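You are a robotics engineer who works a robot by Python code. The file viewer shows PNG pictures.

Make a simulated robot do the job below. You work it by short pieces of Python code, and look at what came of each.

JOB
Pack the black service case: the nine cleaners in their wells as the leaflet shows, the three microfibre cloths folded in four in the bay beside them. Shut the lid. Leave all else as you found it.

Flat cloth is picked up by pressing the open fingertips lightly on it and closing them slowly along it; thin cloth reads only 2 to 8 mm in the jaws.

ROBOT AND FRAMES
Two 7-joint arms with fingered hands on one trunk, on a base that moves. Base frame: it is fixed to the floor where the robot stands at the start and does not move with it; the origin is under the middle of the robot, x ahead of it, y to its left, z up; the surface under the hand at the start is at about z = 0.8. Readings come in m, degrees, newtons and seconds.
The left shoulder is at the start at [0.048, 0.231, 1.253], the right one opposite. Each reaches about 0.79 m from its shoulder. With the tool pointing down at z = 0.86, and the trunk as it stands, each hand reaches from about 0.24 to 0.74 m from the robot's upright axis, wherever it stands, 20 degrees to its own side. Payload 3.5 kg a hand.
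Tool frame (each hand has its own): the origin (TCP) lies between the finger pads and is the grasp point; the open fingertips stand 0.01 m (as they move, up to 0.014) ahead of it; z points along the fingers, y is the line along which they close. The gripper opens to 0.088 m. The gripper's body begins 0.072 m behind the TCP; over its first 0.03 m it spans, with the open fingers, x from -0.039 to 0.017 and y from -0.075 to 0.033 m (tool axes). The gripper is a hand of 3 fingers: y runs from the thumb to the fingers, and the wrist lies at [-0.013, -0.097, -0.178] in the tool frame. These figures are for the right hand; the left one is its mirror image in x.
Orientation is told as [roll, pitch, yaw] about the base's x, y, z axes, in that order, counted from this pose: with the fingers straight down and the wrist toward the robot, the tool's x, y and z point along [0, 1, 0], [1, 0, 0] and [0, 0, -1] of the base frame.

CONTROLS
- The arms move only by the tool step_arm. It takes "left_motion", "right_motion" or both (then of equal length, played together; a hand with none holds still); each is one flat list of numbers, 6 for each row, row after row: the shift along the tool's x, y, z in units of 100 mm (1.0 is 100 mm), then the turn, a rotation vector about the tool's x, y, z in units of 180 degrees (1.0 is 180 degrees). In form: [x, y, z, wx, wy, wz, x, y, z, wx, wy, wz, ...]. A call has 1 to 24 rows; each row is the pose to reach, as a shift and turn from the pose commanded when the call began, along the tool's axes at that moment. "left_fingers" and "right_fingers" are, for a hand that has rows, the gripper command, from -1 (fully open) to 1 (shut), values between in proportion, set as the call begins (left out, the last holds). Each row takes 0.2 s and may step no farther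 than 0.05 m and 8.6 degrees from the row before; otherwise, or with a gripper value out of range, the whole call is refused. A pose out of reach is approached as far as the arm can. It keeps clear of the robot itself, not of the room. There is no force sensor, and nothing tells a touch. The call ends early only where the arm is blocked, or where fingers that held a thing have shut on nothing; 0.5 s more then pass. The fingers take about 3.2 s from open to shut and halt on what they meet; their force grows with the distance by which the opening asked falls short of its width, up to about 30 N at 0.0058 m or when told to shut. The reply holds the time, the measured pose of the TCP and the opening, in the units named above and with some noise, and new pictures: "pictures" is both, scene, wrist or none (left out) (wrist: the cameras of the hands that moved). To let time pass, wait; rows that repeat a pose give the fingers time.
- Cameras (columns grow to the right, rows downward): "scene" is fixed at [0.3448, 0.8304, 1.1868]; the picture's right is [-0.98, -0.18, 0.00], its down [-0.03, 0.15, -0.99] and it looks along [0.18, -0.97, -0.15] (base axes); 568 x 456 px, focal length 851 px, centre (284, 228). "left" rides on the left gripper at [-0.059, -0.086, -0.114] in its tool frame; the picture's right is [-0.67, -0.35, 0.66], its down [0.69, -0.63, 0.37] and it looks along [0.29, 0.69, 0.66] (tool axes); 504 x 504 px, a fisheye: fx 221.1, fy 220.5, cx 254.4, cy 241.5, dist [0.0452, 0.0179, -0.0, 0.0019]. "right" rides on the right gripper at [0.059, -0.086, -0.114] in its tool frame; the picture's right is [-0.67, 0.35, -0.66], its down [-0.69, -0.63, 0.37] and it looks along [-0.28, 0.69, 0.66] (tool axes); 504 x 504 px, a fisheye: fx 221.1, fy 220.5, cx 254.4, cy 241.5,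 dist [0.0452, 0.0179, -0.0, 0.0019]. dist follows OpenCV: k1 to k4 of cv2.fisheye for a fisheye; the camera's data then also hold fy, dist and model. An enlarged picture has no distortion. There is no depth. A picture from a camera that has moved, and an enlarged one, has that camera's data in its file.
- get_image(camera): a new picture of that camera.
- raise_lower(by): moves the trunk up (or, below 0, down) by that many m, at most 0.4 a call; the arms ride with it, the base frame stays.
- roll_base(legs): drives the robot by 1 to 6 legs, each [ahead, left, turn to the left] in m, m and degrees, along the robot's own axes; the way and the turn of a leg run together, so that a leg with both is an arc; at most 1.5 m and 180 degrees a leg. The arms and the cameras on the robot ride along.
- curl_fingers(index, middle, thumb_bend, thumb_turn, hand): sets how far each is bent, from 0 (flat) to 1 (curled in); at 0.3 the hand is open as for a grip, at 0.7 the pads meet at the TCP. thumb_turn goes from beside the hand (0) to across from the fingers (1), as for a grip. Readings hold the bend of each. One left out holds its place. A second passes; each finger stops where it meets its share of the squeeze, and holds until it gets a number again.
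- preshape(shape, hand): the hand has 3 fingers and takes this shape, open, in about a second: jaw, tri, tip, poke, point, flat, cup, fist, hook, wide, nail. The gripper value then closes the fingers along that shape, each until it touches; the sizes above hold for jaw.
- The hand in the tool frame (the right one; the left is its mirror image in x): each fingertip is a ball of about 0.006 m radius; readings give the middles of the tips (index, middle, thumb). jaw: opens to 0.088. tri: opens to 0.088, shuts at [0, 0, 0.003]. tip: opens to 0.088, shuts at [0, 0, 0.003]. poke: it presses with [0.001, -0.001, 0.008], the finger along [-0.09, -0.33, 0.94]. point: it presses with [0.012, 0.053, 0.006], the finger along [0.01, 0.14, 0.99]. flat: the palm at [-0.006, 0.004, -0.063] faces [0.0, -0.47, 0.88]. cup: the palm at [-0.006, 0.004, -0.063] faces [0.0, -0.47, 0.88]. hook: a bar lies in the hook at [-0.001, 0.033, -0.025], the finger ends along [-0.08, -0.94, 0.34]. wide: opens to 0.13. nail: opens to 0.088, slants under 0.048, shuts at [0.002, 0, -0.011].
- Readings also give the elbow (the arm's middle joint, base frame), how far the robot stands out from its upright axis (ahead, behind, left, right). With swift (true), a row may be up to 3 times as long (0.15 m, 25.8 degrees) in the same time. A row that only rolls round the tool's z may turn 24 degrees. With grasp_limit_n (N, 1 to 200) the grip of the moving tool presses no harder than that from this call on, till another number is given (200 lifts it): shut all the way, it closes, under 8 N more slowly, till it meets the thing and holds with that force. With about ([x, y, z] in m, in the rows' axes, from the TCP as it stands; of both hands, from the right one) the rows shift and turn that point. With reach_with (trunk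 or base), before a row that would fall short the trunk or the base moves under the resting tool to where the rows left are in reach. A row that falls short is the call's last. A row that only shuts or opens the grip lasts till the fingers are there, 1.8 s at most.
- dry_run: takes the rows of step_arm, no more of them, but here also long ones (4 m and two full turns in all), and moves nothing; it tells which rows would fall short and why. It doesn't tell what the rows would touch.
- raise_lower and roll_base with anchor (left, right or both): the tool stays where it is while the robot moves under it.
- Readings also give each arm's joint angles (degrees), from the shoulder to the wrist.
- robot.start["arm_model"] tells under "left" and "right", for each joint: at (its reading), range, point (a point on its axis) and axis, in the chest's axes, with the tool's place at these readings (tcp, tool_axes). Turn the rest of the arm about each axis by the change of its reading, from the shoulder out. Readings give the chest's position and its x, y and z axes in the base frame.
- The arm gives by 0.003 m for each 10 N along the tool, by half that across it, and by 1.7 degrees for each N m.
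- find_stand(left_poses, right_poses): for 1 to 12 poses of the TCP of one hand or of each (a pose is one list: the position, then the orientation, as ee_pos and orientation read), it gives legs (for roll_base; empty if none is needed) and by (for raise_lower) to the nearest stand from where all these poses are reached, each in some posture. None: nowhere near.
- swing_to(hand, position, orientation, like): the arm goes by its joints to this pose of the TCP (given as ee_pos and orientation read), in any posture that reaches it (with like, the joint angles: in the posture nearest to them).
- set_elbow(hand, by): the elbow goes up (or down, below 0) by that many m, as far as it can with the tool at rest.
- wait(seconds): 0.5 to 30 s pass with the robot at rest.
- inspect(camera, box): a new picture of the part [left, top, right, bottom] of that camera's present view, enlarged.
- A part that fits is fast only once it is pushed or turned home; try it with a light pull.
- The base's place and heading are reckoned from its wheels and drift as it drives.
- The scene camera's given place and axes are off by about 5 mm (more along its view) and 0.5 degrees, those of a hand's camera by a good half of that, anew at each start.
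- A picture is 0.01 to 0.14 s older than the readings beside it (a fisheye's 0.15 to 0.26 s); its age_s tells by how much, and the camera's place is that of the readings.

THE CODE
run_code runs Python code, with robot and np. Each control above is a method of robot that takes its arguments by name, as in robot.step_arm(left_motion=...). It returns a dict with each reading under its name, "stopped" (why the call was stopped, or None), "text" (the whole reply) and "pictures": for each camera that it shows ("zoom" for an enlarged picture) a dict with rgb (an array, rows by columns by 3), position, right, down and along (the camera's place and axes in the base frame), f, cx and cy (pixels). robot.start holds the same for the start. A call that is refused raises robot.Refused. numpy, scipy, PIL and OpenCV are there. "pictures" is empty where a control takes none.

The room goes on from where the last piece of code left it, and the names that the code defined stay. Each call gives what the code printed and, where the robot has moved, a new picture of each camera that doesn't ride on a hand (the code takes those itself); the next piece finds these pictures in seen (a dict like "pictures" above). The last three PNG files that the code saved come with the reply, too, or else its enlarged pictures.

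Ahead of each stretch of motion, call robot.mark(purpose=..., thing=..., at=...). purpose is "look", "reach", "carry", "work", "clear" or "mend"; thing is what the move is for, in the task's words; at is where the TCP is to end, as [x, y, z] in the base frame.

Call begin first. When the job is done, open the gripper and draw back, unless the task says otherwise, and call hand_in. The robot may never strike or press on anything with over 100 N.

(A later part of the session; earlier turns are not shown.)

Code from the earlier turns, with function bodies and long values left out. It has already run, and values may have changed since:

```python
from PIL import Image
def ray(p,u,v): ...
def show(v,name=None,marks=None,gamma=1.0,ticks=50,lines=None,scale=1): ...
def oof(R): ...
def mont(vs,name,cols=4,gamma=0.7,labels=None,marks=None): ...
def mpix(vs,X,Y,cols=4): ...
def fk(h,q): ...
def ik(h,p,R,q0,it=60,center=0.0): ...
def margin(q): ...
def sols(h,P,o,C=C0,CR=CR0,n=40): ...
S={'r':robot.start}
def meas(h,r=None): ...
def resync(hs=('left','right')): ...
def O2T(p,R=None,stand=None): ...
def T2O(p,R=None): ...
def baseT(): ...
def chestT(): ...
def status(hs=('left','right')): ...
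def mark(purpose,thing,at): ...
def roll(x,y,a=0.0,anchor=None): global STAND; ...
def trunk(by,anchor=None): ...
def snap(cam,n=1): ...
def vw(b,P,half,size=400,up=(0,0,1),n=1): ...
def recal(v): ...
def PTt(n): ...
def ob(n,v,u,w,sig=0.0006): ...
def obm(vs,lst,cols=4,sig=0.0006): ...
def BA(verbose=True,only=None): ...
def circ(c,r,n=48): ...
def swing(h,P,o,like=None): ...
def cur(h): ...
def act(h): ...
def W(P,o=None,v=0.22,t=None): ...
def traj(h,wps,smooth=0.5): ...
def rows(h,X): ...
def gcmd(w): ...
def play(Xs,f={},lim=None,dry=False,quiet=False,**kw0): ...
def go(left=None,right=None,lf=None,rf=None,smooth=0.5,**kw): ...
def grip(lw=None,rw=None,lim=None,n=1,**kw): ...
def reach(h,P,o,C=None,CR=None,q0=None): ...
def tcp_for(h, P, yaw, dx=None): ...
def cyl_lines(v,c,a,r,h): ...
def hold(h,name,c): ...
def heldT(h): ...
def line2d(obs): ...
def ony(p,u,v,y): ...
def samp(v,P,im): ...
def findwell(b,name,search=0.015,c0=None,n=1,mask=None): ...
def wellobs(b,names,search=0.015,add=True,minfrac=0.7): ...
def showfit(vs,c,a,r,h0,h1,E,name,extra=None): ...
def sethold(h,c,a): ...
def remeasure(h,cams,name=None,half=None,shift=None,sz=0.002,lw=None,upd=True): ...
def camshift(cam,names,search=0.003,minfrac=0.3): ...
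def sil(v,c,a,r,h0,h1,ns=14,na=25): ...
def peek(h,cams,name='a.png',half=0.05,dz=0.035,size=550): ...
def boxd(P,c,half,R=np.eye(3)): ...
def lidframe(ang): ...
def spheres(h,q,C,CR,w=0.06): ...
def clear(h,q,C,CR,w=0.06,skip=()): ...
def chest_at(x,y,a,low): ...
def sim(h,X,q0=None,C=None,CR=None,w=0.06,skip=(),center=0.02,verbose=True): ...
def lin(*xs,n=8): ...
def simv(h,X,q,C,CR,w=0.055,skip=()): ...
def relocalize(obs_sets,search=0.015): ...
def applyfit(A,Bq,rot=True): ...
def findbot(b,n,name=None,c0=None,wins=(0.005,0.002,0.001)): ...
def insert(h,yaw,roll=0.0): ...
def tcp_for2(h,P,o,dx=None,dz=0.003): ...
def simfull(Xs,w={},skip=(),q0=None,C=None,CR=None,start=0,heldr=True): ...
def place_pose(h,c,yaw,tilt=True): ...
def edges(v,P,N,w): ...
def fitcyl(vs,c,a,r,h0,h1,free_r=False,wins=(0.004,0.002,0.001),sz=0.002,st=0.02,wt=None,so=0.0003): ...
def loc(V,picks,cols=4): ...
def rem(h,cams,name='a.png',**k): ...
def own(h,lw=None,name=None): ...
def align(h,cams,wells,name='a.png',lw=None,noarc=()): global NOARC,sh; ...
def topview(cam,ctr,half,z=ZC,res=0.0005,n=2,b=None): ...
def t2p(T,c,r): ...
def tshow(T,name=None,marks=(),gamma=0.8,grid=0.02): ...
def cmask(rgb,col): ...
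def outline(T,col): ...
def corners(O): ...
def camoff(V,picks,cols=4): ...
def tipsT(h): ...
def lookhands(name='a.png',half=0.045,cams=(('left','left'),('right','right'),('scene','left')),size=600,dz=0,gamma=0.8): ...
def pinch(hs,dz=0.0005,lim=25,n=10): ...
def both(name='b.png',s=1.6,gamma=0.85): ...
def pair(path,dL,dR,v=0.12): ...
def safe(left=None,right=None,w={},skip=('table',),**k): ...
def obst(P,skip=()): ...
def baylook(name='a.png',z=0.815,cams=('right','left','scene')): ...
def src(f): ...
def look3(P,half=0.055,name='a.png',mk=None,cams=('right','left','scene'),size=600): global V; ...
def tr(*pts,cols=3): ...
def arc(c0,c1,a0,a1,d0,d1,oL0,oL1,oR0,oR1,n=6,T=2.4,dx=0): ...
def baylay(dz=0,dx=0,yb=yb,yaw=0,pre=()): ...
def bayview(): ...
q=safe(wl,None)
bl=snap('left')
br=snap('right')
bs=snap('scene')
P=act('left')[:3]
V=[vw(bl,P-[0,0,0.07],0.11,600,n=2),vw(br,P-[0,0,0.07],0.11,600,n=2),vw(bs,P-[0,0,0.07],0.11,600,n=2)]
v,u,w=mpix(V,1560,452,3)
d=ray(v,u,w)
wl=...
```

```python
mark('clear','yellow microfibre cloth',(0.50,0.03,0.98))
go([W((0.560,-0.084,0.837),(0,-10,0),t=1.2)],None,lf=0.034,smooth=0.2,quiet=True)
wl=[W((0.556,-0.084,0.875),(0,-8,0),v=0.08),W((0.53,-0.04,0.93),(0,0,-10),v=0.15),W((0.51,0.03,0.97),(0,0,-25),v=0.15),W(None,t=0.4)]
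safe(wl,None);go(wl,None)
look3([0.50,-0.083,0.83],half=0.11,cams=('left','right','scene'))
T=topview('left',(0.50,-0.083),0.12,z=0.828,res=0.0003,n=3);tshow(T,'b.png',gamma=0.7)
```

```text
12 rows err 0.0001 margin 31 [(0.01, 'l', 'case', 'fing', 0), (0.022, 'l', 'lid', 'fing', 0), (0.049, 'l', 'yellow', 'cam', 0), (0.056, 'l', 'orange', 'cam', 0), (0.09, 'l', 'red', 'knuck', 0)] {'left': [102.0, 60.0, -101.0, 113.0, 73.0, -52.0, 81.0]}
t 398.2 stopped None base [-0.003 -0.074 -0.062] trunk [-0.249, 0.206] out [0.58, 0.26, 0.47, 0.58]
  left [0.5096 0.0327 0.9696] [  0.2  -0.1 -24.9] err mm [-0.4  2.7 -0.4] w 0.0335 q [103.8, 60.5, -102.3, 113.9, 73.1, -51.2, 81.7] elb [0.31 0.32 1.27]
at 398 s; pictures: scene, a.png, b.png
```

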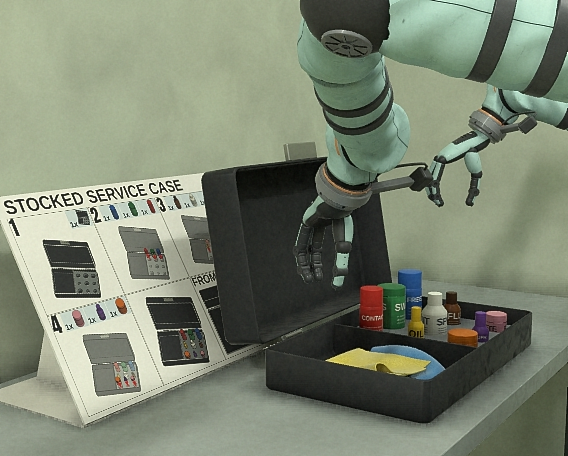

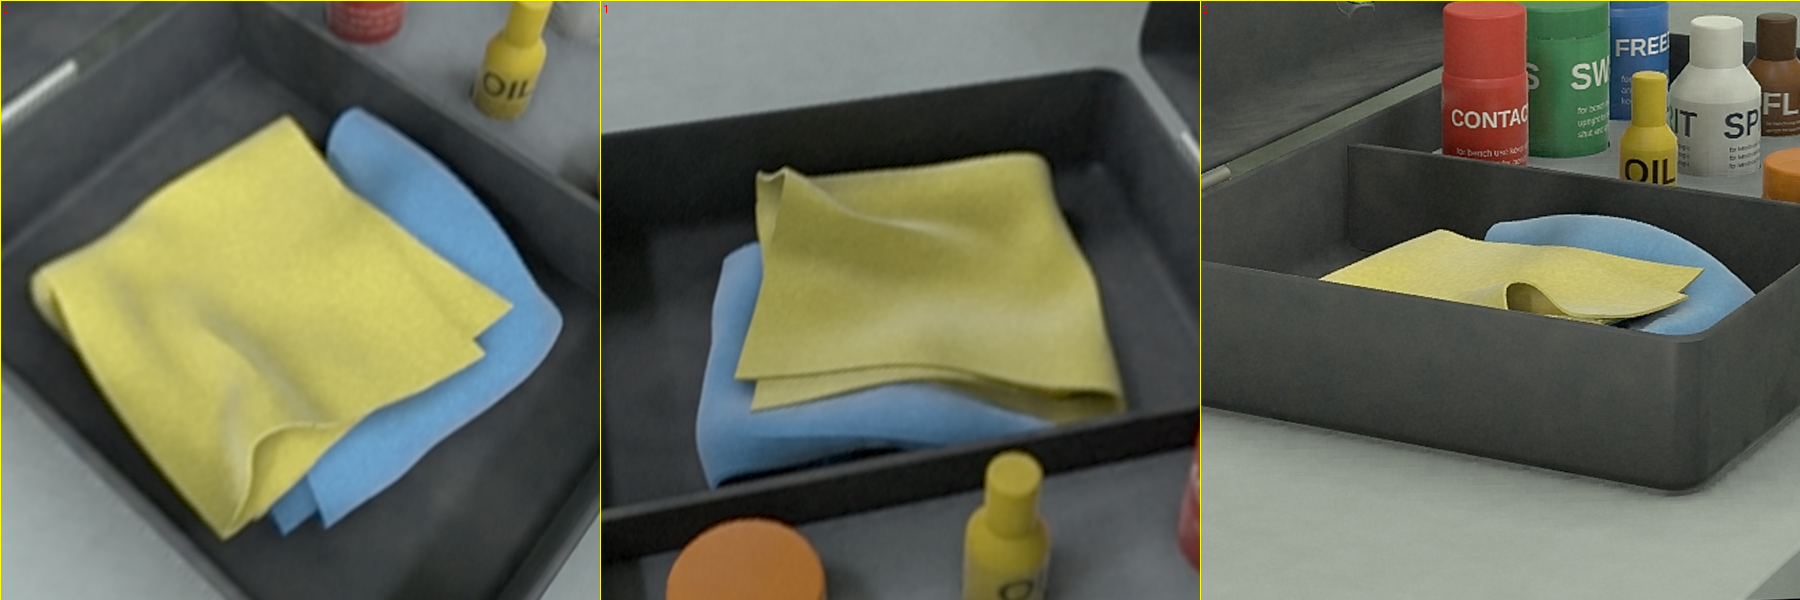

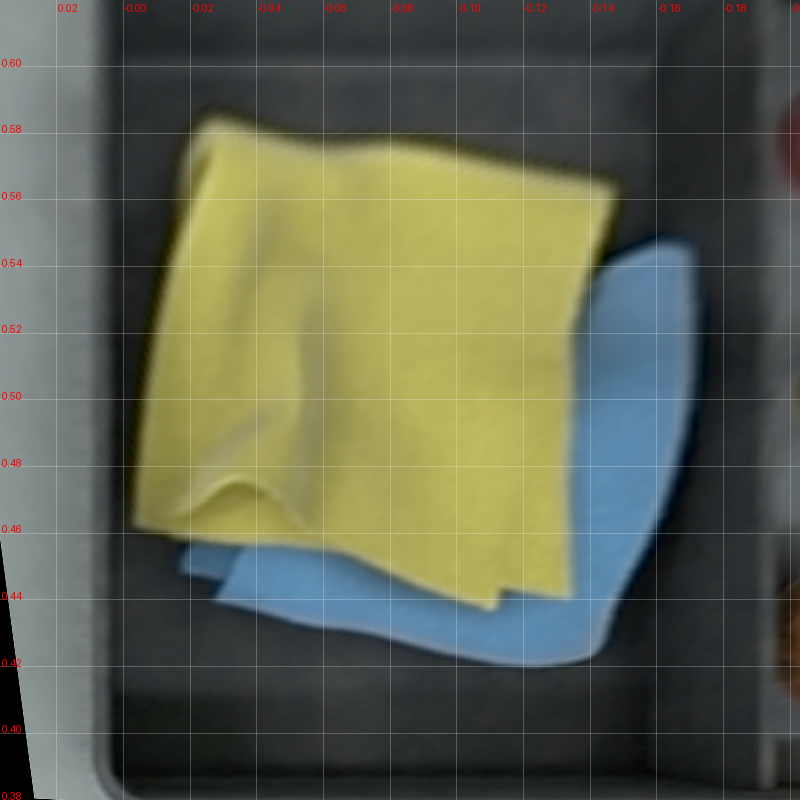

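```python
look3([0.81,-0.55,0.82],half=0.14,cams=('right','scene'),size=800)
qs={h:np.array(S['r'][h+'_joint angles']) for h in('left','right')}
x0=act('right')
for st in ((0.10,-0.17,0,0.12),(0.10,-0.15,-10,0.12),(0.10,-0.17,0,0.18),(0.11,-0.12,-15,0.15)):
    C,CR=chest_at(*st);print('stand',st)
    p,R,_,_=fk('right',qs['right']);p=C+CR@p;xs=np.r_[p,oof(CR@R)]
    for o in ([0,0,0],[0,-15,20],[0,0,45],[-22,0,60],[-22,0,85],[0,-20,45]):
        print('  ',o,end=' ');sim('right',lin(xs,[0.72,-0.53,0.97,*o],[0.835,-0.475,0.87,*o],[0.835,-0.475,0.81,*o]),q0=qs['right'],C=C,CR=CR,w=0.036,skip=('table',))
```

```text
stand (0.1, -0.17, 0, 0.12)
   [0, 0, 0] right q [ 70.  38. -36.  44.  67. -63.  30.] err 0.0001 margin 42 elbow [ 0.45 -0.52  1.  ] [(0.017, 'lid', 'cam', [0.82, -0.48, 0.88]), (0.045, 'wallR', 'elbow', [0.63, -0.49, 0.91]), (0.082, 'wallB', 'fing', [0.84, -0.48, 0.87])]
   [0, -15, 20] right q [ 59.  39. -20.  51.  77. -50.  -9.] err 0.0002 margin 44 elbow [ 0.42 -0.54  0.96] [(0.045, 'wallR', 'elbow', [0.63, -0.49, 0.91]), (0.051, 'lid', 'cam', [0.84, -0.48, 0.87]), (0.093, 'wallB', 'fing', [0.84, -0.48, 0.87])]
   [0, 0, 45] right q [ 83.  30.  33.   4.  43. -74. -49.] err 0.0248 margin 2 elbow [ 0.48 -0.48  1.06] [(0.045, 'wallR', 'elbow', [0.63, -0.49, 0.91]), (0.072, 'lid', 'knuck', [0.63, -0.49, 0.91]), (0.084, 'blue', 'elbow', [0.84, -0.48, 0.81])]
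   [-22, 0, 60] right q [ 69.  35. -20.  35.  88. -67. -58.] err 0.0002 margin 33 elbow [ 0.45 -0.51  1.  ] [(0.045, 'wallR', 'elbow', [0.63, -0.49, 0.91]), (0.072, 'lid', 'knuck', [0.63, -0.49, 0.91]), (0.076, 'pink', 'elbow', [0.84, -0.48, 0.81])]
   [-22, 0, 85] right q [ 83.  31.  47.   2.  41. -83. -96.] err 0.0274 margin 0 elbow [ 0.48 -0.5   1.06] [(0.045, 'wallR', 'elbow', [0.63, -0.49, 0.91]), (0.071, 'lid', 'knuck', [0.64, -0.5, 0.92]), (0.088, 'blue', 'elbow', [0.84, -0.48, 0.82])]
   [0, -20, 45] right q [ 79.  33.  -1.   2. 104. -70. -70.] err 0.012 margin 0 elbow [ 0.48 -0.49  1.04] [(0.045, 'wallR', 'elbow', [0.63, -0.49, 0.91]), (0.072, 'lid', 'knuck', [0.63, -0.49, 0.91]), (0.079, 'brown', 'elbow', [0.84, -0.48, 0.85])]
stand (0.1, -0.15, -10, 0.12)
   [0, 0, 0] right q [ 88.  17. -73.   2. 109. -48.   1.] err 0.0293 margin 0 elbow [ 0.44 -0.42  1.04] [(0.011, 'lid', 'cam', [0.84, -0.48, 0.85]), (0.035, 'wallR', 'elbow', [0.57, -0.56, 0.91]), (0.055, 'blue', 'forearm', [0.84, -0.48, 0.81])]
   [0, -15, 20] right q [ 82.  21. -21.   8.  92. -44. -44.] err 0.0047 margin 6 elbow [ 0.44 -0.46  1.04] [(0.035, 'wallR', 'elbow', [0.57, -0.56, 0.91]), (0.049, 'lid', 'cam', [0.84, -0.48, 0.81]), (0.071, 'brown', 'elbow', [0.84, -0.48, 0.84])]
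   [0, 0, 45] right q [ 80.  16.  31.  22.  42. -82. -42.] err 0.0602 margin 9 elbow [ 0.43 -0.47  1.02] [(0.035, 'wallR', 'elbow', [0.57, -0.56, 0.91]), (0.068, 'brown', 'elbow', [0.84, -0.48, 0.81]), (0.073, 'lid', 'cam', [0.84, -0.48, 0.87])]
   [-22, 0, 60] right q [ 86.  19. -23.   3.  92. -60. -79.] err 0.0348 margin 1 elbow [ 0.44 -0.44  1.06] [(0.035, 'wallR', 'elbow', [0.57, -0.56, 0.91]), (0.063, 'lid', 'forearm', [0.84, -0.48, 0.81]), (0.068, 'blue', 'forearm', [0.84, -0.48, 0.81])]
   [-22, 0, 85] right q [ 86.  22.  45.   3.  38. -80. -96.] err 0.0653 margin 1 elbow [ 0.43 -0.49  1.06] [(0.035, 'wallR', 'elbow', [0.57, -0.56, 0.91]), (0.071, 'lid', 'knuck', [0.8, -0.49, 0.9]), (0.106, 'blue', 'elbow', [0.84, -0.48, 0.85])]
   [0, -20, 45] right q [ 83.  23.  49.   3.  48. -68. -68.] err 0.046 margin 1 elbow [ 0.43 -0.5   1.04] [(0.035, 'wallR', 'elbow', [0.57, -0.56, 0.91]), (0.086, 'lid', 'cam', [0.84, -0.48, 0.87]), (0.09, 'brown', 'elbow', [0.84, -0.48, 0.81])]
stand (0.1, -0.17, 0, 0.18)
   [0, 0, 0] right q [ 73.  48. -35.  60.  72. -75.  42.] err 0.0001 margin 44 elbow [ 0.46 -0.55  0.96] [(0.017, 'lid', 'cam', [0.82, -0.48, 0.88]), (0.044, 'wallR', 'elbow', [0.65, -0.5, 0.84]), (0.082, 'wallB', 'fing', [0.84, -0.48, 0.87])]
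   [0, -15, 20] right q [ 60.  48. -20.  66.  77. -59.   7.] err 0.0001 margin 44 elbow [ 0.43 -0.57  0.91] [(0.041, 'wallR', 'elbow', [0.67, -0.51, 0.88]), (0.051, 'lid', 'cam', [0.84, -0.48, 0.87]), (0.086, 'case', 'fing', [0.64, -0.49, 0.81])]
   [0, 0, 45] right q [ 83.  40. -25.  25. 101. -83. -30.] err 0.0002 margin 23 elbow [ 0.49 -0.51  0.99] [(0.045, 'wallR', 'elbow', [0.64, -0.49, 0.81]), (0.072, 'lid', 'knuck', [0.64, -0.49, 0.81]), (0.073, 'brown', 'elbow', [0.84, -0.48, 0.81])]
   [-22, 0, 60] right q [ 69.  44. -19.  55.  90. -76. -40.] err 0.0001 margin 44 elbow [ 0.46 -0.55  0.93] [(0.045, 'wallR', 'elbow', [0.64, -0.49, 0.81]), (0.072, 'lid', 'knuck', [0.64, -0.49, 0.81]), (0.086, 'case', 'fing', [0.64, -0.49, 0.81])]
   [-22, 0, 85] right q [ 82.  39. -16.  23. 107. -92. -77.] err 0.0002 margin 21 elbow [ 0.49 -0.51  0.99] [(0.045, 'wallR', 'elbow', [0.64, -0.49, 0.81]), (0.071, 'lid', 'knuck', [0.65, -0.5, 0.84]), (0.073, 'brown', 'elbow', [0.84, -0.48, 0.81])]
   [0, -20, 45] right q [ 67.  42. -10.  43. 107. -74. -39.] err 0.0001 margin 41 elbow [ 0.45 -0.55  0.93] [(0.044, 'wallR', 'elbow', [0.65, -0.5, 0.84]), (0.072, 'lid', 'knuck', [0.64, -0.49, 0.81]), (0.086, 'case', 'fing', [0.64, -0.49, 0.81])]
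stand (0.11, -0.12, -15, 0.15)
   [0, 0, 0] right q [ 92.  26. -78.  23. 105. -50.  14.] err 0.0268 margin 21 elbow [ 0.43 -0.46  1.03] [(0.008, 'lid', 'cam', [0.84, -0.48, 0.87]), (0.054, 'wallR', 'elbow', [0.54, -0.57, 0.86]), (0.061, 'blue', 'forearm', [0.84, -0.48, 0.82])]
   [0, -15, 20] right q [ 88.  20. -23.   7.  94. -48. -42.] err 0.005 margin 5 elbow [ 0.44 -0.45  1.02] [(0.049, 'lid', 'cam', [0.84, -0.48, 0.81]), (0.054, 'wallR', 'elbow', [0.54, -0.57, 0.86]), (0.063, 'brown', 'elbow', [0.84, -0.48, 0.85])]
   [0, 0, 45] right q [ 85.  15.  34.  22.  40. -86. -41.] err 0.063 margin 17 elbow [ 0.43 -0.45  1.01] [(0.05, 'brown', 'elbow', [0.84, -0.48, 0.81]), (0.054, 'wallR', 'elbow', [0.54, -0.57, 0.86]), (0.074, 'pink', 'elbow', [0.84, -0.48, 0.81])]
   [-22, 0, 60] right q [ 84.  17.   9.  22.  60. -74. -67.] err 0.0274 margin 16 elbow [ 0.43 -0.45  1.  ] [(0.045, 'brown', 'elbow', [0.84, -0.48, 0.81]), (0.054, 'wallR', 'elbow', [0.54, -0.57, 0.86]), (0.069, 'pink', 'elbow', [0.84, -0.48, 0.81])]
   [-22, 0, 85] right q [ 91.  21.  44.   4.  39. -84. -94.] err 0.0677 margin 2 elbow [ 0.43 -0.48  1.04] [(0.054, 'wallR', 'elbow', [0.54, -0.57, 0.86]), (0.073, 'lid', 'knuck', [0.79, -0.5, 0.91]), (0.087, 'brown', 'elbow', [0.84, -0.48, 0.81])]
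   [0, -20, 45] right q [ 87.  21.  33.   7.  63. -72. -64.] err 0.0477 margin 5 elbow [ 0.43 -0.48  1.02] [(0.054, 'wallR', 'elbow', [0.54, -0.57, 0.86]), (0.069, 'brown', 'elbow', [0.84, -0.48, 0.81]), (0.082, 'lid', 'cam', [0.84, -0.48, 0.87])]
at 398 s; pictures: a.png
```

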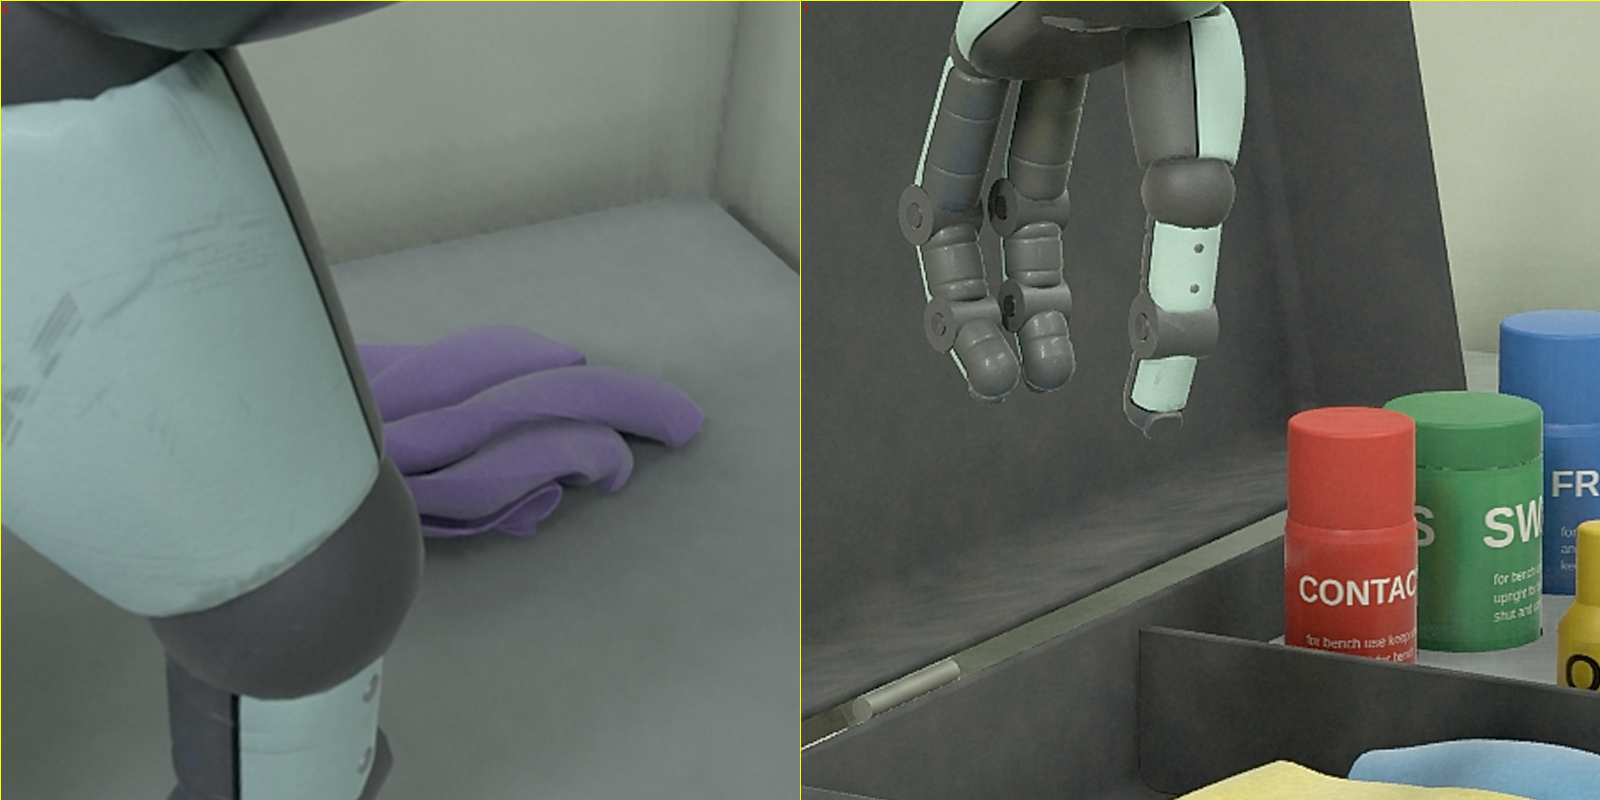

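```python
wl=[W((0.44,0.24,1.06),(0,0,-40),v=0.2)]
q=safe(wl,None)
for s in (0.25,0.5,0.75,1):
    C,CR=chest_at(-0.003+0.103*s,-0.074-0.086*s,0,0.05)
    print(s,clear('right',q['right'],C,CR,0.04,('table',))[:2],clear('left',q['left'],C,CR,0.04,('table',))[:2])
```

```text
8 rows err 0.0002 margin 22 [(0.092, 'l', 'lid', 'fing', 0), (0.104, 'l', 'case', 'fing', 0), (0.203, 'l', 'red', 'fing', 0), (0.205, 'l', 'orange', 'cam', 0), (0.208, 'l', 'yellow', 'knuck', 0)] {'left': [110.0, 104.0, -104.0, 119.0, 124.0, -50.0, 3.0]}
0.25 [(0.066, 'lid', 'fing'), (0.102, 'blue', 'fing')] [(0.238, 'lid', 'fing'), (0.269, 'case', 'fing')]
0.5 [(0.049, 'lid', 'fing'), (0.098, 'wallR', 'elbow')] [(0.205, 'lid', 'fing'), (0.254, 'case', 'fing')]
0.75 [(0.047, 'lid', 'fing'), (0.077, 'wallR', 'elbow')] [(0.172, 'lid', 'fing'), (0.241, 'case', 'fing')]
1 [(0.055, 'wallR', 'elbow'), (0.061, 'lid', 'fing')] [(0.14, 'lid', 'fing'), (0.229, 'case', 'fing')]
at 398 s; pictures: none, as the robot has not moved
```

```python
mark('reach','purple microfibre cloth',(0.84,-0.475,0.81))
go(wl,None,quiet=True)
roll(0.095,-0.158,0);status()
if S['r']['stopped'] is None:
    trunk(-0.08);status()
bl=snap('left');br=snap('right')
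V=[vw(bl,PTt('h1'),0.03,400,n=2),vw(bl,PTt('ltl'),0.04,400,n=2),vw(bl,PTt('lbl'),0.03,400,n=2),vw(br,PTt('h2'),0.03,400,n=2)]
mont(V,'a.png',marks=[PTt('h1'),PTt('ltl'),PTt('lbl'),PTt('h2')]);both('b.png')
```

```text
t 402.8 stopped None base [ 0.096 -0.163  0.238] trunk [-0.248, 0.206] out [0.58, 0.26, 0.59, 0.57]
  left [0.5383 0.1572 1.0592] [ -0.1   0.  -39.7] err mm [0. 0. 0.] w 0.0335 q [105.8, 104.5, -99.6, 119.0, 124.6, -50.8, 2.7] elb [0.21 0.36 1.28]
  right [ 0.6217 -0.4839  1.0198] [-0.1  0.  35.4] err mm [0. 0. 0.] w 0.0363 q [42.7, 70.9, -18.0, 100.4, 107.9, -85.3, 19.1] elb [ 0.3  -0.66  1.11]
t 404.4 stopped None base [ 0.096 -0.163  0.238] trunk [-0.168, 0.286] out [0.58, 0.26, 0.6, 0.59]
  left [0.537  0.1579 0.9807] [  0.    0.  -39.7] err mm [0. 0. 0.] w 0.0335 q [76.7, 112.4, -61.7, 124.7, 127.4, -52.8, 4.4] elb [0.21 0.36 1.19]
  right [ 0.6201 -0.4836  0.9415] [-0.2 -0.1 35.2] err mm [0. 0. 0.] w 0.0363 q [46.4, 86.3, -24.2, 108.1, 112.2, -71.0, 17.5] elb [ 0.29 -0.68  1.08]
at 404 s; pictures: scene, a.png, b.png
```

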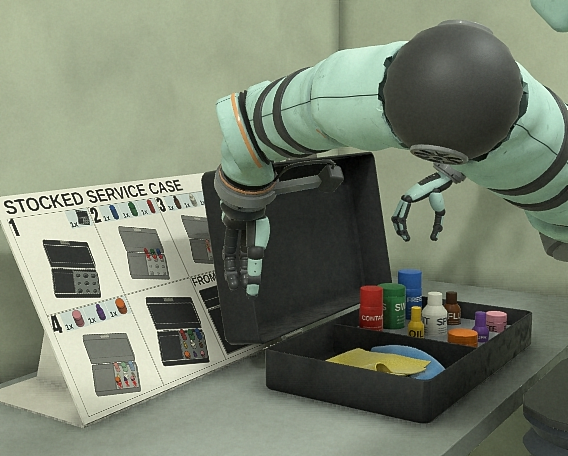

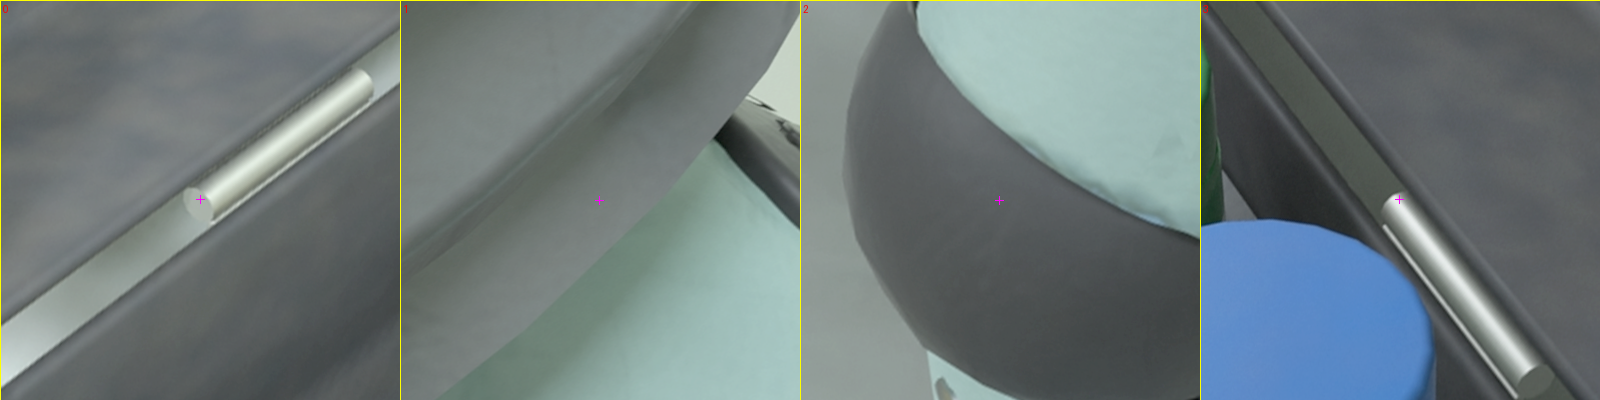

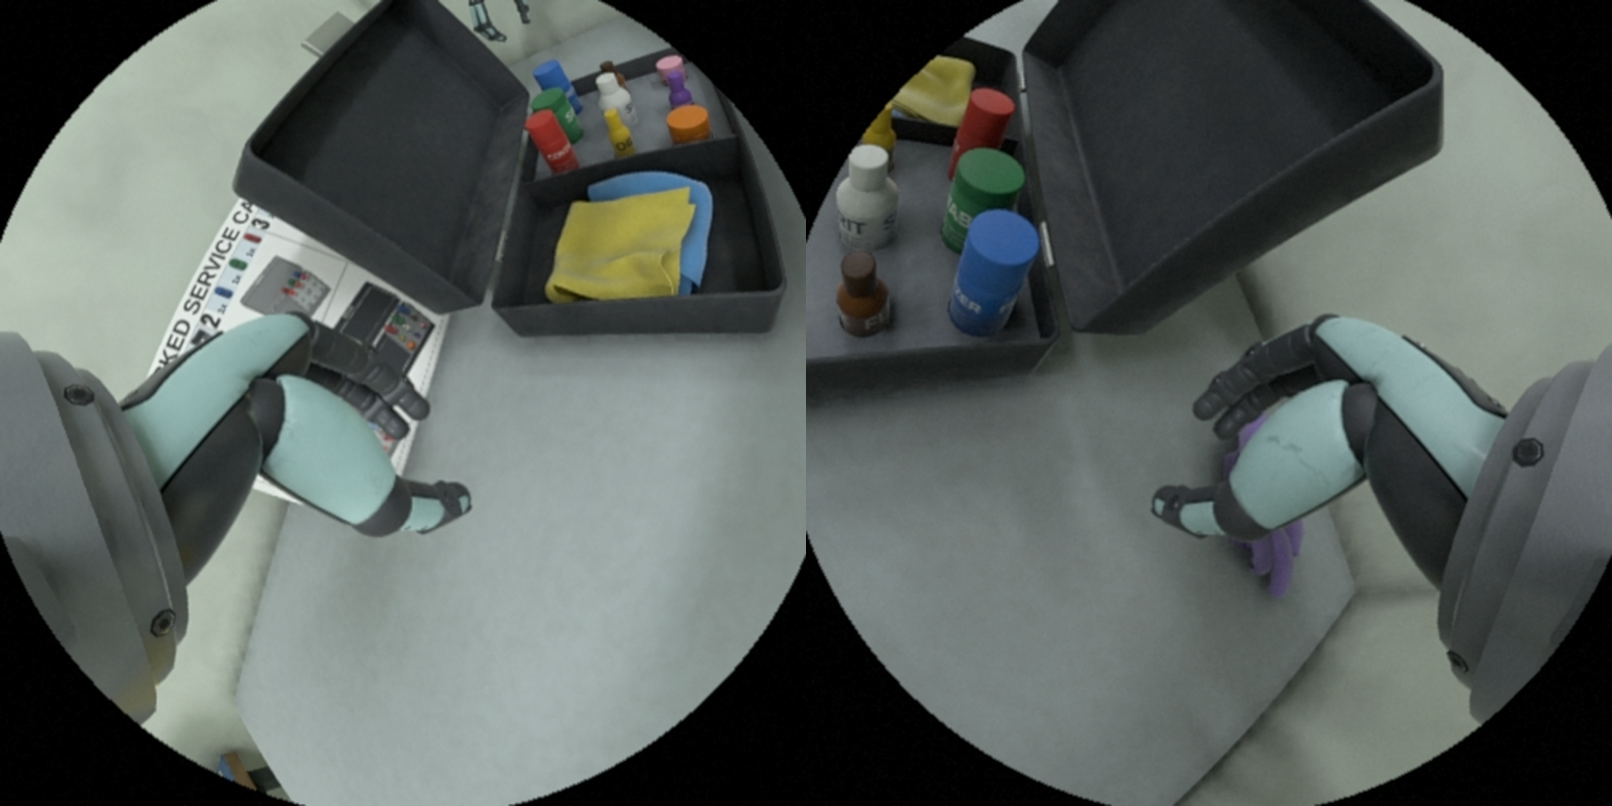

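```python
wr=[W((0.72,-0.52,0.94),(0,0,22),v=0.16),W((0.83,-0.535,0.915),(0,0,8),v=0.14),W(None,t=0.4)]
safe(None,wr)
go(None,wr)
T=topview('right',(0.81,-0.53),0.13,z=0.808,res=0.0003,n=3);I=tshow(T,None,gamma=0.7)
v=vw(snap('right'),[0.82,-0.50,0.812],0.10,866,n=3);M=Image.new('RGB',(1732,866));M.paste(I,(0,0));M.paste(show(v,None,gamma=0.7),(866,0));M.save('a.png')
Vp0=v
```

```text
12 rows err 0.0001 margin 38 [(0.036, 'r', 'wallR', 'elbow', 0), (0.064, 'r', 'lid', 'fing', 0), (0.085, 'r', 'wallB', 'fing', 9), (0.104, 'r', 'blue', 'knuck', 0), (0.111, 'r', 'case', 'fing', 0)] {'right': [79.0, 51.0, -38.0, 43.0, 90.0, -74.0, 15.0]}
t 406.9 stopped None base [ 0.096 -0.163  0.238] trunk [-0.169, 0.286] out [0.79, 0.26, 0.6, 0.47]
  right [ 0.8321 -0.5336  0.913 ] [-0.1  0.1  8.3] err mm [ 2.1  1.4 -2. ] w 0.0363 q [79.0, 51.7, -38.1, 44.1, 89.7, -74.1, 15.5] elb [ 0.45 -0.55  1.06]
at 407 s; pictures: scene, a.png
```

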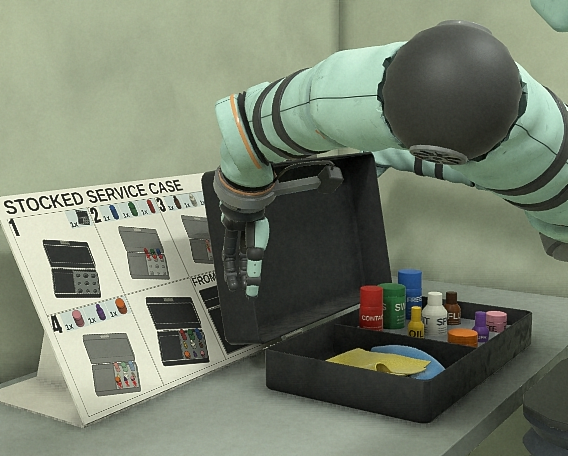

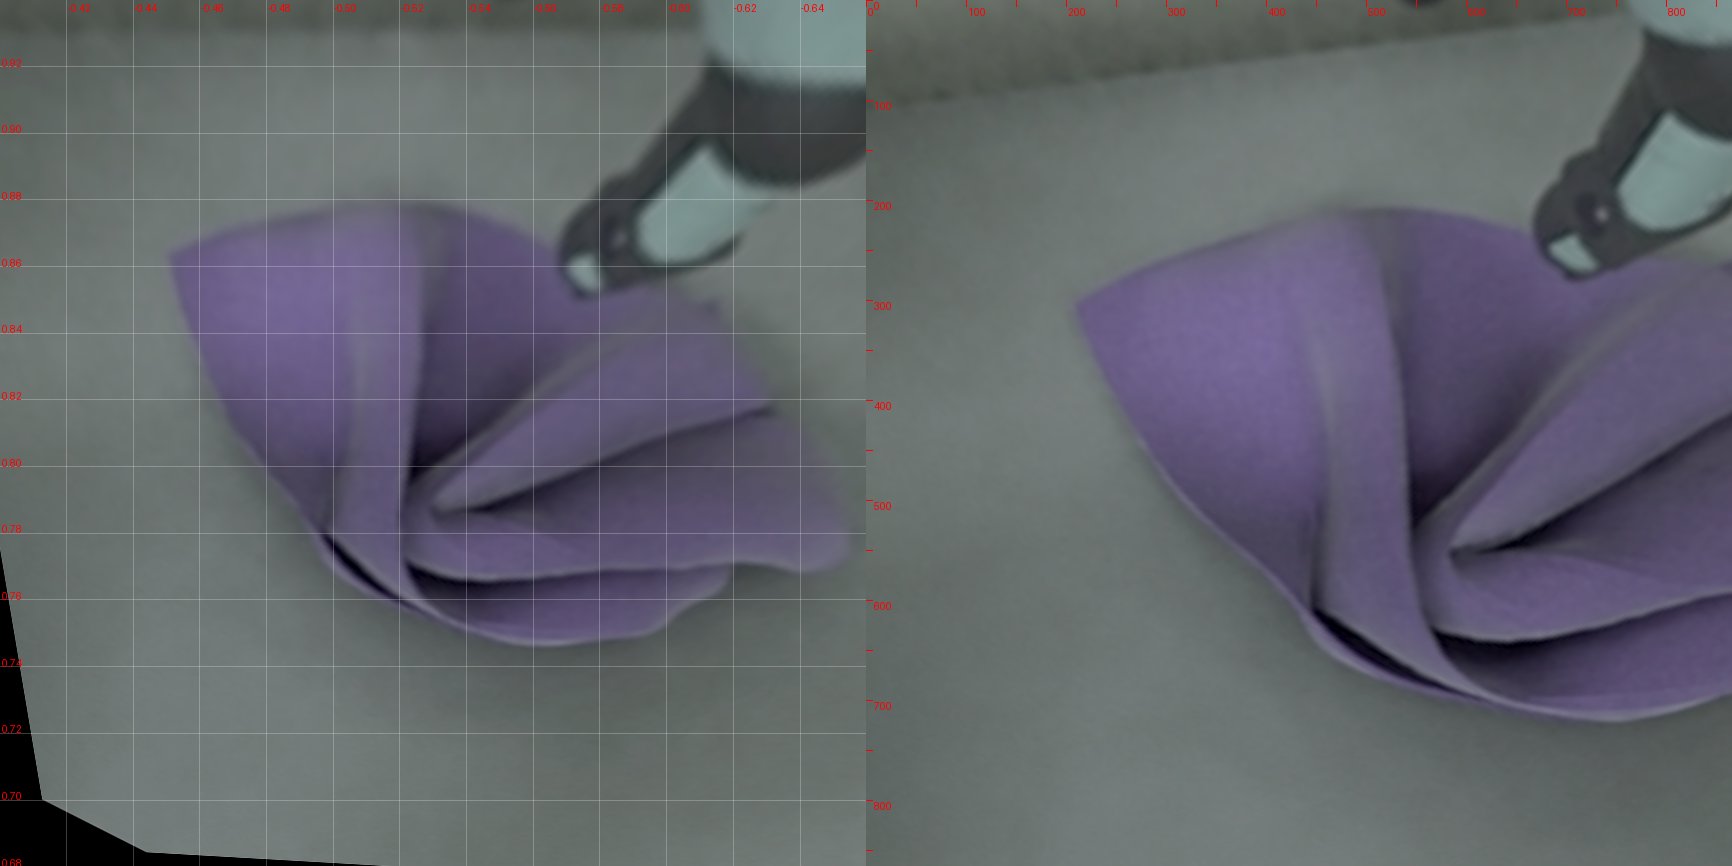

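```python
A=np.array([0.863,-0.451]);dg=np.array([np.cos(np.radians(63)),np.sin(np.radians(63))])
Gp=A-0.036*dg;print(Gp)
q0=np.array(S['r']['right_joint angles']);C0,CR0=chestT();print(C0,chest_at(0.096,-0.163,0.238,0.13)[0])
for low in (0.13,0.17,0.21):
    C,CR=chest_at(0.096,-0.163,0.238,low)
    for o in ([0,0,35],[0,0,45],[0,0,55],[-8,0,55],[-10,0,63],[-15,0,63]):
        print(low,o,end=' ');sim('right',lin([0.83,-0.535,0.915-(low-0.13),0,0,8],[*Gp,0.86,*o],[*Gp,0.81,*o]),q0=q0,C=C,CR=CR,w=0.032,skip=('table',))
```

```text
[ 0.8467 -0.4831]
[ 0.1347 -0.16    1.0881] [ 0.1311 -0.1629  1.0911]
0.13 [0, 0, 35] right q [ 85.  31.  18.   2.  53. -68. -42.] err 0.0218 margin 0 elbow [ 0.48 -0.47  1.06] [(0.072, 'lid', 'forearm', [0.85, -0.48, 0.86]), (0.082, 'wallB', 'fing', [0.84, -0.51, 0.88]), (0.084, 'blue', 'elbow', [0.85, -0.48, 0.81])]
0.13 [0, 0, 45] right q [ 85.  32.  36.   2.  40. -74. -50.] err 0.0359 margin 0 elbow [ 0.48 -0.49  1.06] [(0.08, 'lid', 'forearm', [0.85, -0.48, 0.86]), (0.084, 'blue', 'elbow', [0.85, -0.48, 0.81]), (0.084, 'wallB', 'fing', [0.84, -0.51, 0.89])]
0.13 [0, 0, 55] right q [ 85.  33.  40.   2.  40. -80. -57.] err 0.0513 margin 0 elbow [ 0.48 -0.49  1.06] [(0.083, 'lid', 'cam', [0.83, -0.54, 0.92]), (0.084, 'blue', 'elbow', [0.85, -0.48, 0.81]), (0.086, 'wallB', 'fing', [0.83, -0.52, 0.9])]
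0.13 [-8, 0, 55] right q [ 85.  32.  36.   3.  41. -74. -63.] err 0.03 margin 1 elbow [ 0.48 -0.48  1.06] [(0.077, 'lid', 'forearm', [0.85, -0.48, 0.86]), (0.081, 'blue', 'elbow', [0.85, -0.48, 0.81]), (0.086, 'wallB', 'fing', [0.84, -0.51, 0.89])]
0.13 [-10, 0, 63] right q [ 85.  32.  40.   2.  40. -77. -71.] err 0.0361 margin 0 elbow [ 0.48 -0.49  1.06] [(0.082, 'lid', 'forearm', [0.84, -0.49, 0.87]), (0.083, 'blue', 'elbow', [0.85, -0.48, 0.81]), (0.088, 'wallB', 'fing', [0.83, -0.53, 0.91])]
0.13 [-15, 0, 63] right q [ 85.  31.  35.   3.  44. -73. -75.] err 0.0226 margin 1 elbow [ 0.48 -0.48  1.06] [(0.077, 'lid', 'forearm', [0.85, -0.48, 0.86]), (0.081, 'blue', 'elbow', [0.85, -0.48, 0.81]), (0.088, 'wallB', 'fing', [0.83, -0.53, 0.91])]
0.17 [0, 0, 35] right q [ 88.  37. -35.  11. 104. -73. -33.] err 0.0021 margin 9 elbow [ 0.5  -0.47  1.02] [(0.057, 'blue', 'elbow', [0.85, -0.48, 0.83]), (0.065, 'brown', 'elbow', [0.85, -0.48, 0.81]), (0.078, 'wallB', 'fing', [0.85, -0.48, 0.86])]
0.17 [0, 0, 45] right q [ 84.  29.  38.  22.  44. -92. -39.] err 0.0184 margin 14 elbow [ 0.49 -0.47  0.99] [(0.039, 'brown', 'elbow', [0.85, -0.48, 0.81]), (0.058, 'blue', 'elbow', [0.85, -0.48, 0.82]), (0.061, 'pink', 'elbow', [0.85, -0.48, 0.81])]
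0.17 [0, 0, 55] right q [ 84.  29.  42.  22.  45. -99. -45.] err 0.0339 margin 16 elbow [ 0.49 -0.48  0.99] [(0.043, 'brown', 'elbow', [0.85, -0.48, 0.82]), (0.061, 'blue', 'elbow', [0.85, -0.48, 0.83]), (0.061, 'pink', 'elbow', [0.85, -0.48, 0.81])]
0.17 [-8, 0, 55] right q [ 83.  31.  24.  20.  57. -89. -50.] err 0.0104 margin 12 elbow [ 0.49 -0.48  1.  ] [(0.043, 'brown', 'elbow', [0.85, -0.48, 0.81]), (0.061, 'blue', 'elbow', [0.85, -0.48, 0.81]), (0.065, 'pink', 'elbow', [0.85, -0.48, 0.81])]
0.17 [-10, 0, 63] right q [ 90.  33.  40.   7.  42. -86. -65.] err 0.0192 margin 5 elbow [ 0.49 -0.48  1.03] [(0.064, 'blue', 'elbow', [0.85, -0.48, 0.83]), (0.076, 'brown', 'elbow', [0.85, -0.48, 0.81]), (0.081, 'lid', 'forearm', [0.85, -0.48, 0.86])]
0.17 [-15, 0, 63] right q [ 88.  37. -31.  11. 108. -78. -66.] err 0.0019 margin 9 elbow [ 0.5  -0.48  1.02] [(0.059, 'blue', 'elbow', [0.85, -0.48, 0.83]), (0.064, 'brown', 'elbow', [0.85, -0.48, 0.81]), (0.084, 'lid', 'cam', [0.83, -0.54, 0.88])]
0.21 [0, 0, 35] right q [ 84.  47. -32.  35. 102. -80. -15.] err 0.0001 margin 33 elbow [ 0.49 -0.52  0.96] [(0.073, 'pink', 'upper', [0.85, -0.48, 0.81]), (0.078, 'wallB', 'fing', [0.85, -0.48, 0.86]), (0.084, 'lid', 'cam', [0.84, -0.5, 0.85])]
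0.21 [0, 0, 45] right q [ 94.  41. -36.  11. 113. -84. -37.] err 0.0013 margin 9 elbow [ 0.51 -0.48  1.  ] [(0.047, 'brown', 'elbow', [0.85, -0.48, 0.81]), (0.055, 'blue', 'elbow', [0.85, -0.48, 0.86]), (0.069, 'pink', 'elbow', [0.85, -0.48, 0.81])]
0.21 [0, 0, 55] right q [  90.   31.   41.   22.   48. -105.  -41.] err 0.0194 margin 15 elbow [ 0.51 -0.48  0.97] [(0.043, 'brown', 'elbow', [0.85, -0.48, 0.81]), (0.053, 'blue', 'elbow', [0.85, -0.48, 0.82]), (0.064, 'pink', 'elbow', [0.85, -0.48, 0.81])]
0.21 [-8, 0, 55] right q [ 88.  44. -30.  26. 107. -85. -41.] err 0.0001 margin 24 elbow [ 0.5  -0.51  0.98] [(0.07, 'pink', 'upper', [0.85, -0.48, 0.81]), (0.074, 'brown', 'elbow', [0.85, -0.48, 0.86]), (0.085, 'blue', 'elbow', [0.85, -0.48, 0.86])]
0.21 [-10, 0, 63] right q [ 94.  40. -32.  11. 112. -88. -57.] err 0.0009 margin 9 elbow [ 0.51 -0.48  1.  ] [(0.047, 'brown', 'elbow', [0.85, -0.48, 0.81]), (0.056, 'blue', 'elbow', [0.85, -0.48, 0.86]), (0.069, 'pink', 'elbow', [0.85, -0.48, 0.81])]
0.21 [-15, 0, 63] right q [ 83.  46. -28.  36. 107. -84. -48.] err 0.0001 margin 34 elbow [ 0.49 -0.52  0.96] [(0.07, 'pink', 'upper', [0.85, -0.48, 0.81]), (0.085, 'lid', 'cam', [0.83, -0.54, 0.84]), (0.088, 'wallB', 'fing', [0.83, -0.53, 0.84])]
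at 407 s; pictures: none, as the robot has not moved
```

```python
for P_ in ([0.8405,-0.479],):
    for o in ([0,0,10],[0,0,15],[0,0,20],[-4,0,20],[-4,0,25]):
        print(o,end=' ');sim('right',lin(cur('right'),[*P_,0.86,*o],[*P_,0.81,*o]),w=0.032,skip=('table',))
print(robot.dry_run(right_motion=rows('right',np.array([[0.8405,-0.479,0.86,0,0,15],[0.8405,-0.479,0.809,0,0,15]])))['text'])
```

```text
[0, 0, 10] right q [ 74.  42. -41.  38.  83. -60.  11.] err 0.0001 margin 36 elbow [ 0.46 -0.51  1.01] [(0.037, 'lid', 'cam', [0.84, -0.48, 0.86]), (0.079, 'wallB', 'fing', [0.84, -0.48, 0.86]), (0.081, 'pink', 'elbow', [0.84, -0.48, 0.81])]
[0, 0, 15] right q [ 75.  40. -39.  34.  87. -61.   1.] err 0.0002 margin 32 elbow [ 0.46 -0.51  1.01] [(0.045, 'lid', 'cam', [0.84, -0.48, 0.86]), (0.078, 'brown', 'elbow', [0.84, -0.48, 0.81]), (0.08, 'wallB', 'fing', [0.84, -0.48, 0.86])]
[0, 0, 20] right q [ 77.  39. -37.  28.  91. -62.  -9.] err 0.0002 margin 26 elbow [ 0.47 -0.5   1.02] [(0.053, 'lid', 'cam', [0.84, -0.48, 0.86]), (0.067, 'brown', 'elbow', [0.84, -0.48, 0.81]), (0.08, 'wallB', 'fing', [0.84, -0.48, 0.86])]
[-4, 0, 20] right q [ 75.  41. -39.  35.  86. -60.  -4.] err 0.0002 margin 33 elbow [ 0.46 -0.51  1.01] [(0.044, 'lid', 'cam', [0.84, -0.48, 0.86]), (0.079, 'brown', 'elbow', [0.84, -0.48, 0.81]), (0.08, 'pink', 'elbow', [0.84, -0.48, 0.81])]
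[-4, 0, 25] right q [ 76.  39. -37.  31.  90. -62. -14.] err 0.0002 margin 29 elbow [ 0.47 -0.5   1.01] [(0.054, 'lid', 'cam', [0.84, -0.48, 0.86]), (0.071, 'brown', 'elbow', [0.84, -0.48, 0.81]), (0.082, 'wallB', 'fing', [0.84, -0.48, 0.86])]
every row is in reach
right fingertips at the last pose, as now bent (base frame): [[0.595, -0.763, 0.804], [0.593, -0.778, 0.804], [0.546, -0.76, 0.805]]
at 407 s; pictures: scene
```

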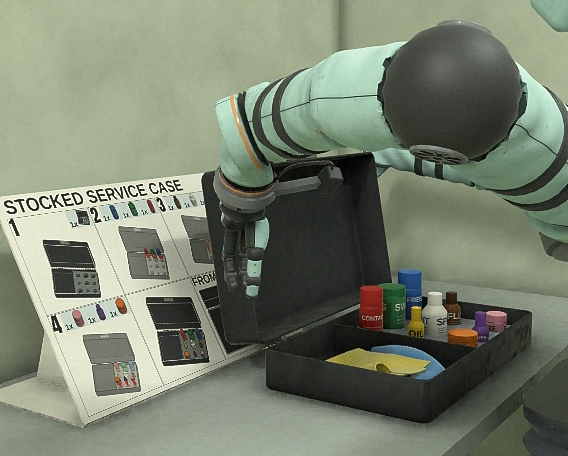

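```python
o=(-1.5,0,20)
go(None,[W((0.838,-0.481,0.865),o,v=0.12),W((0.838,-0.481,0.832),o,v=0.07),W(None,t=0.4)],rf=0.032)
tp=tipsT('right');print(tp.round(4))
T=topview('right',(0.835,-0.485),0.06,z=0.806,res=0.00015,n=3);I=tshow(T,None,gamma=0.7,marks=list(tp))
v=vw(snap('right'),[0.84,-0.475,0.812],0.055,800,n=3);M=Image.new('RGB',(1600,800));M.paste(I,(0,0));M.paste(show(v,None,gamma=0.7),(800,0));M.save('a.png');Vp1=v
```

```text
t 410.0 stopped None base [ 0.096 -0.163  0.238] trunk [-0.169, 0.286] out [0.8, 0.26, 0.6, 0.43]
  right [ 0.8391 -0.4796  0.8301] [-1.4  0.4 20. ] err mm [ 1.1  1.4 -1.9] w 0.0316 q [75.7, 42.1, -37.3, 37.0, 88.6, -65.5, -1.8] elb [ 0.46 -0.52  1.02]
[[ 0.8573 -0.4676  0.8271]
 [ 0.863  -0.482   0.8278]
 [ 0.8177 -0.487   0.8271]]
at 410 s; pictures: scene, a.png
```

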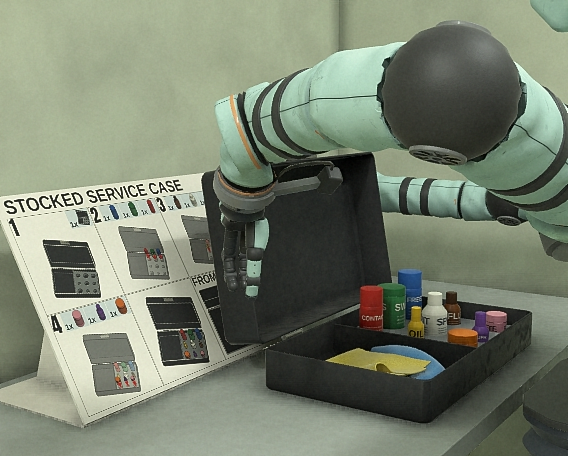

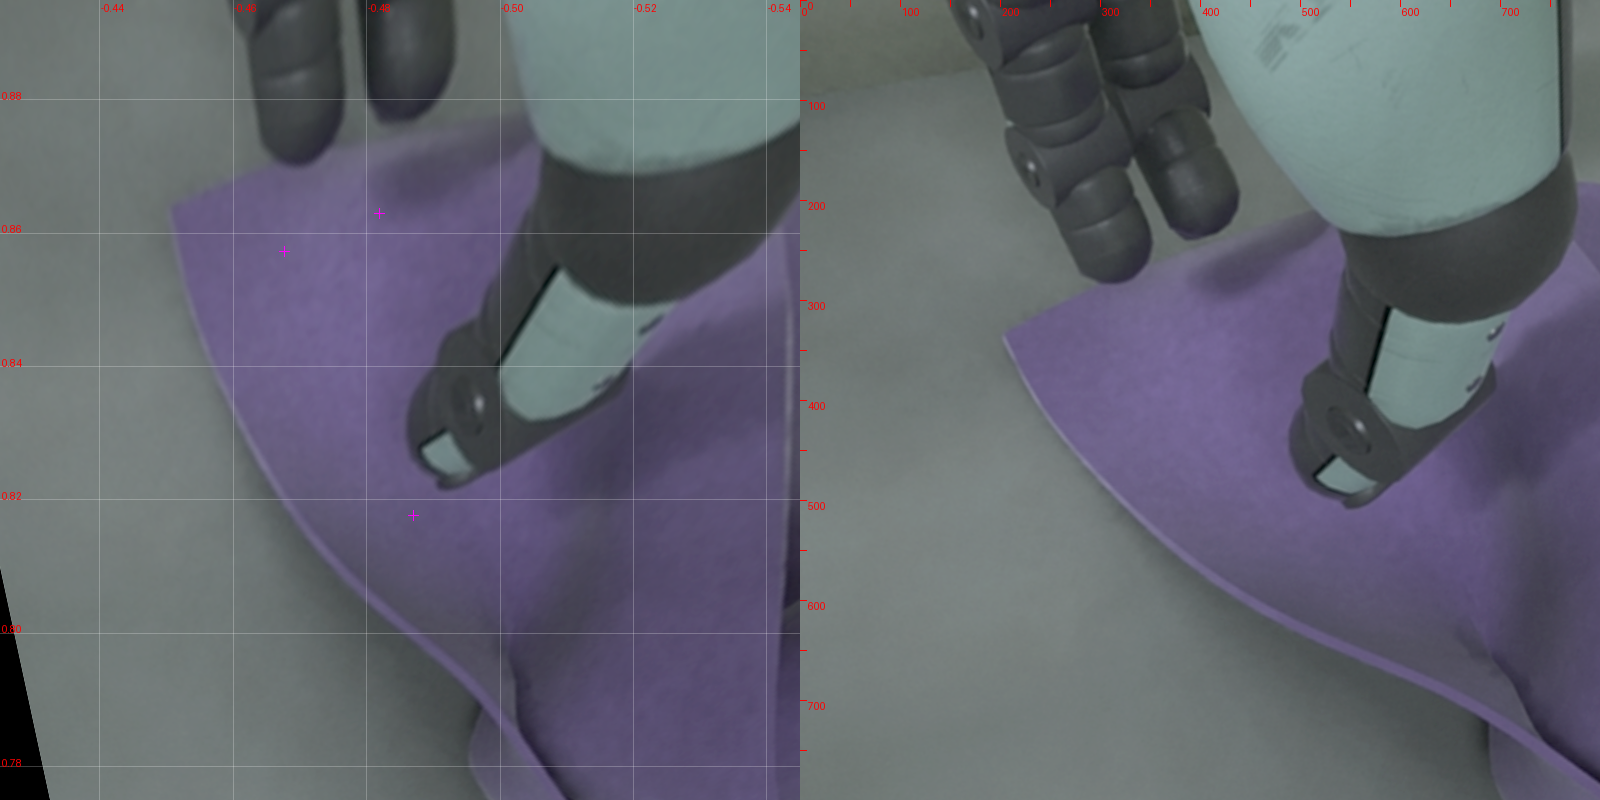

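```python
go(None,[W((0.841,-0.478,0.819),o,v=0.05),W((0.841,-0.478,0.811),o,v=0.02),W(None,t=0.3)])
look3([0.842,-0.476,0.812],half=0.045,cams=('right',),size=800)
```

```text
t 411.4 stopped None base [ 0.096 -0.163  0.238] trunk [-0.169, 0.286] out [0.8, 0.26, 0.6, 0.42]
  right [ 0.8425 -0.4769  0.8108] [-1.3  0.2 20. ] err mm [ 1.5  1.1 -0.2] w 0.032 q [76.3, 39.0, -36.7, 30.7, 88.2, -62.3, -6.8] elb [ 0.47 -0.5   1.02]
at 411 s; pictures: scene, a.png
```

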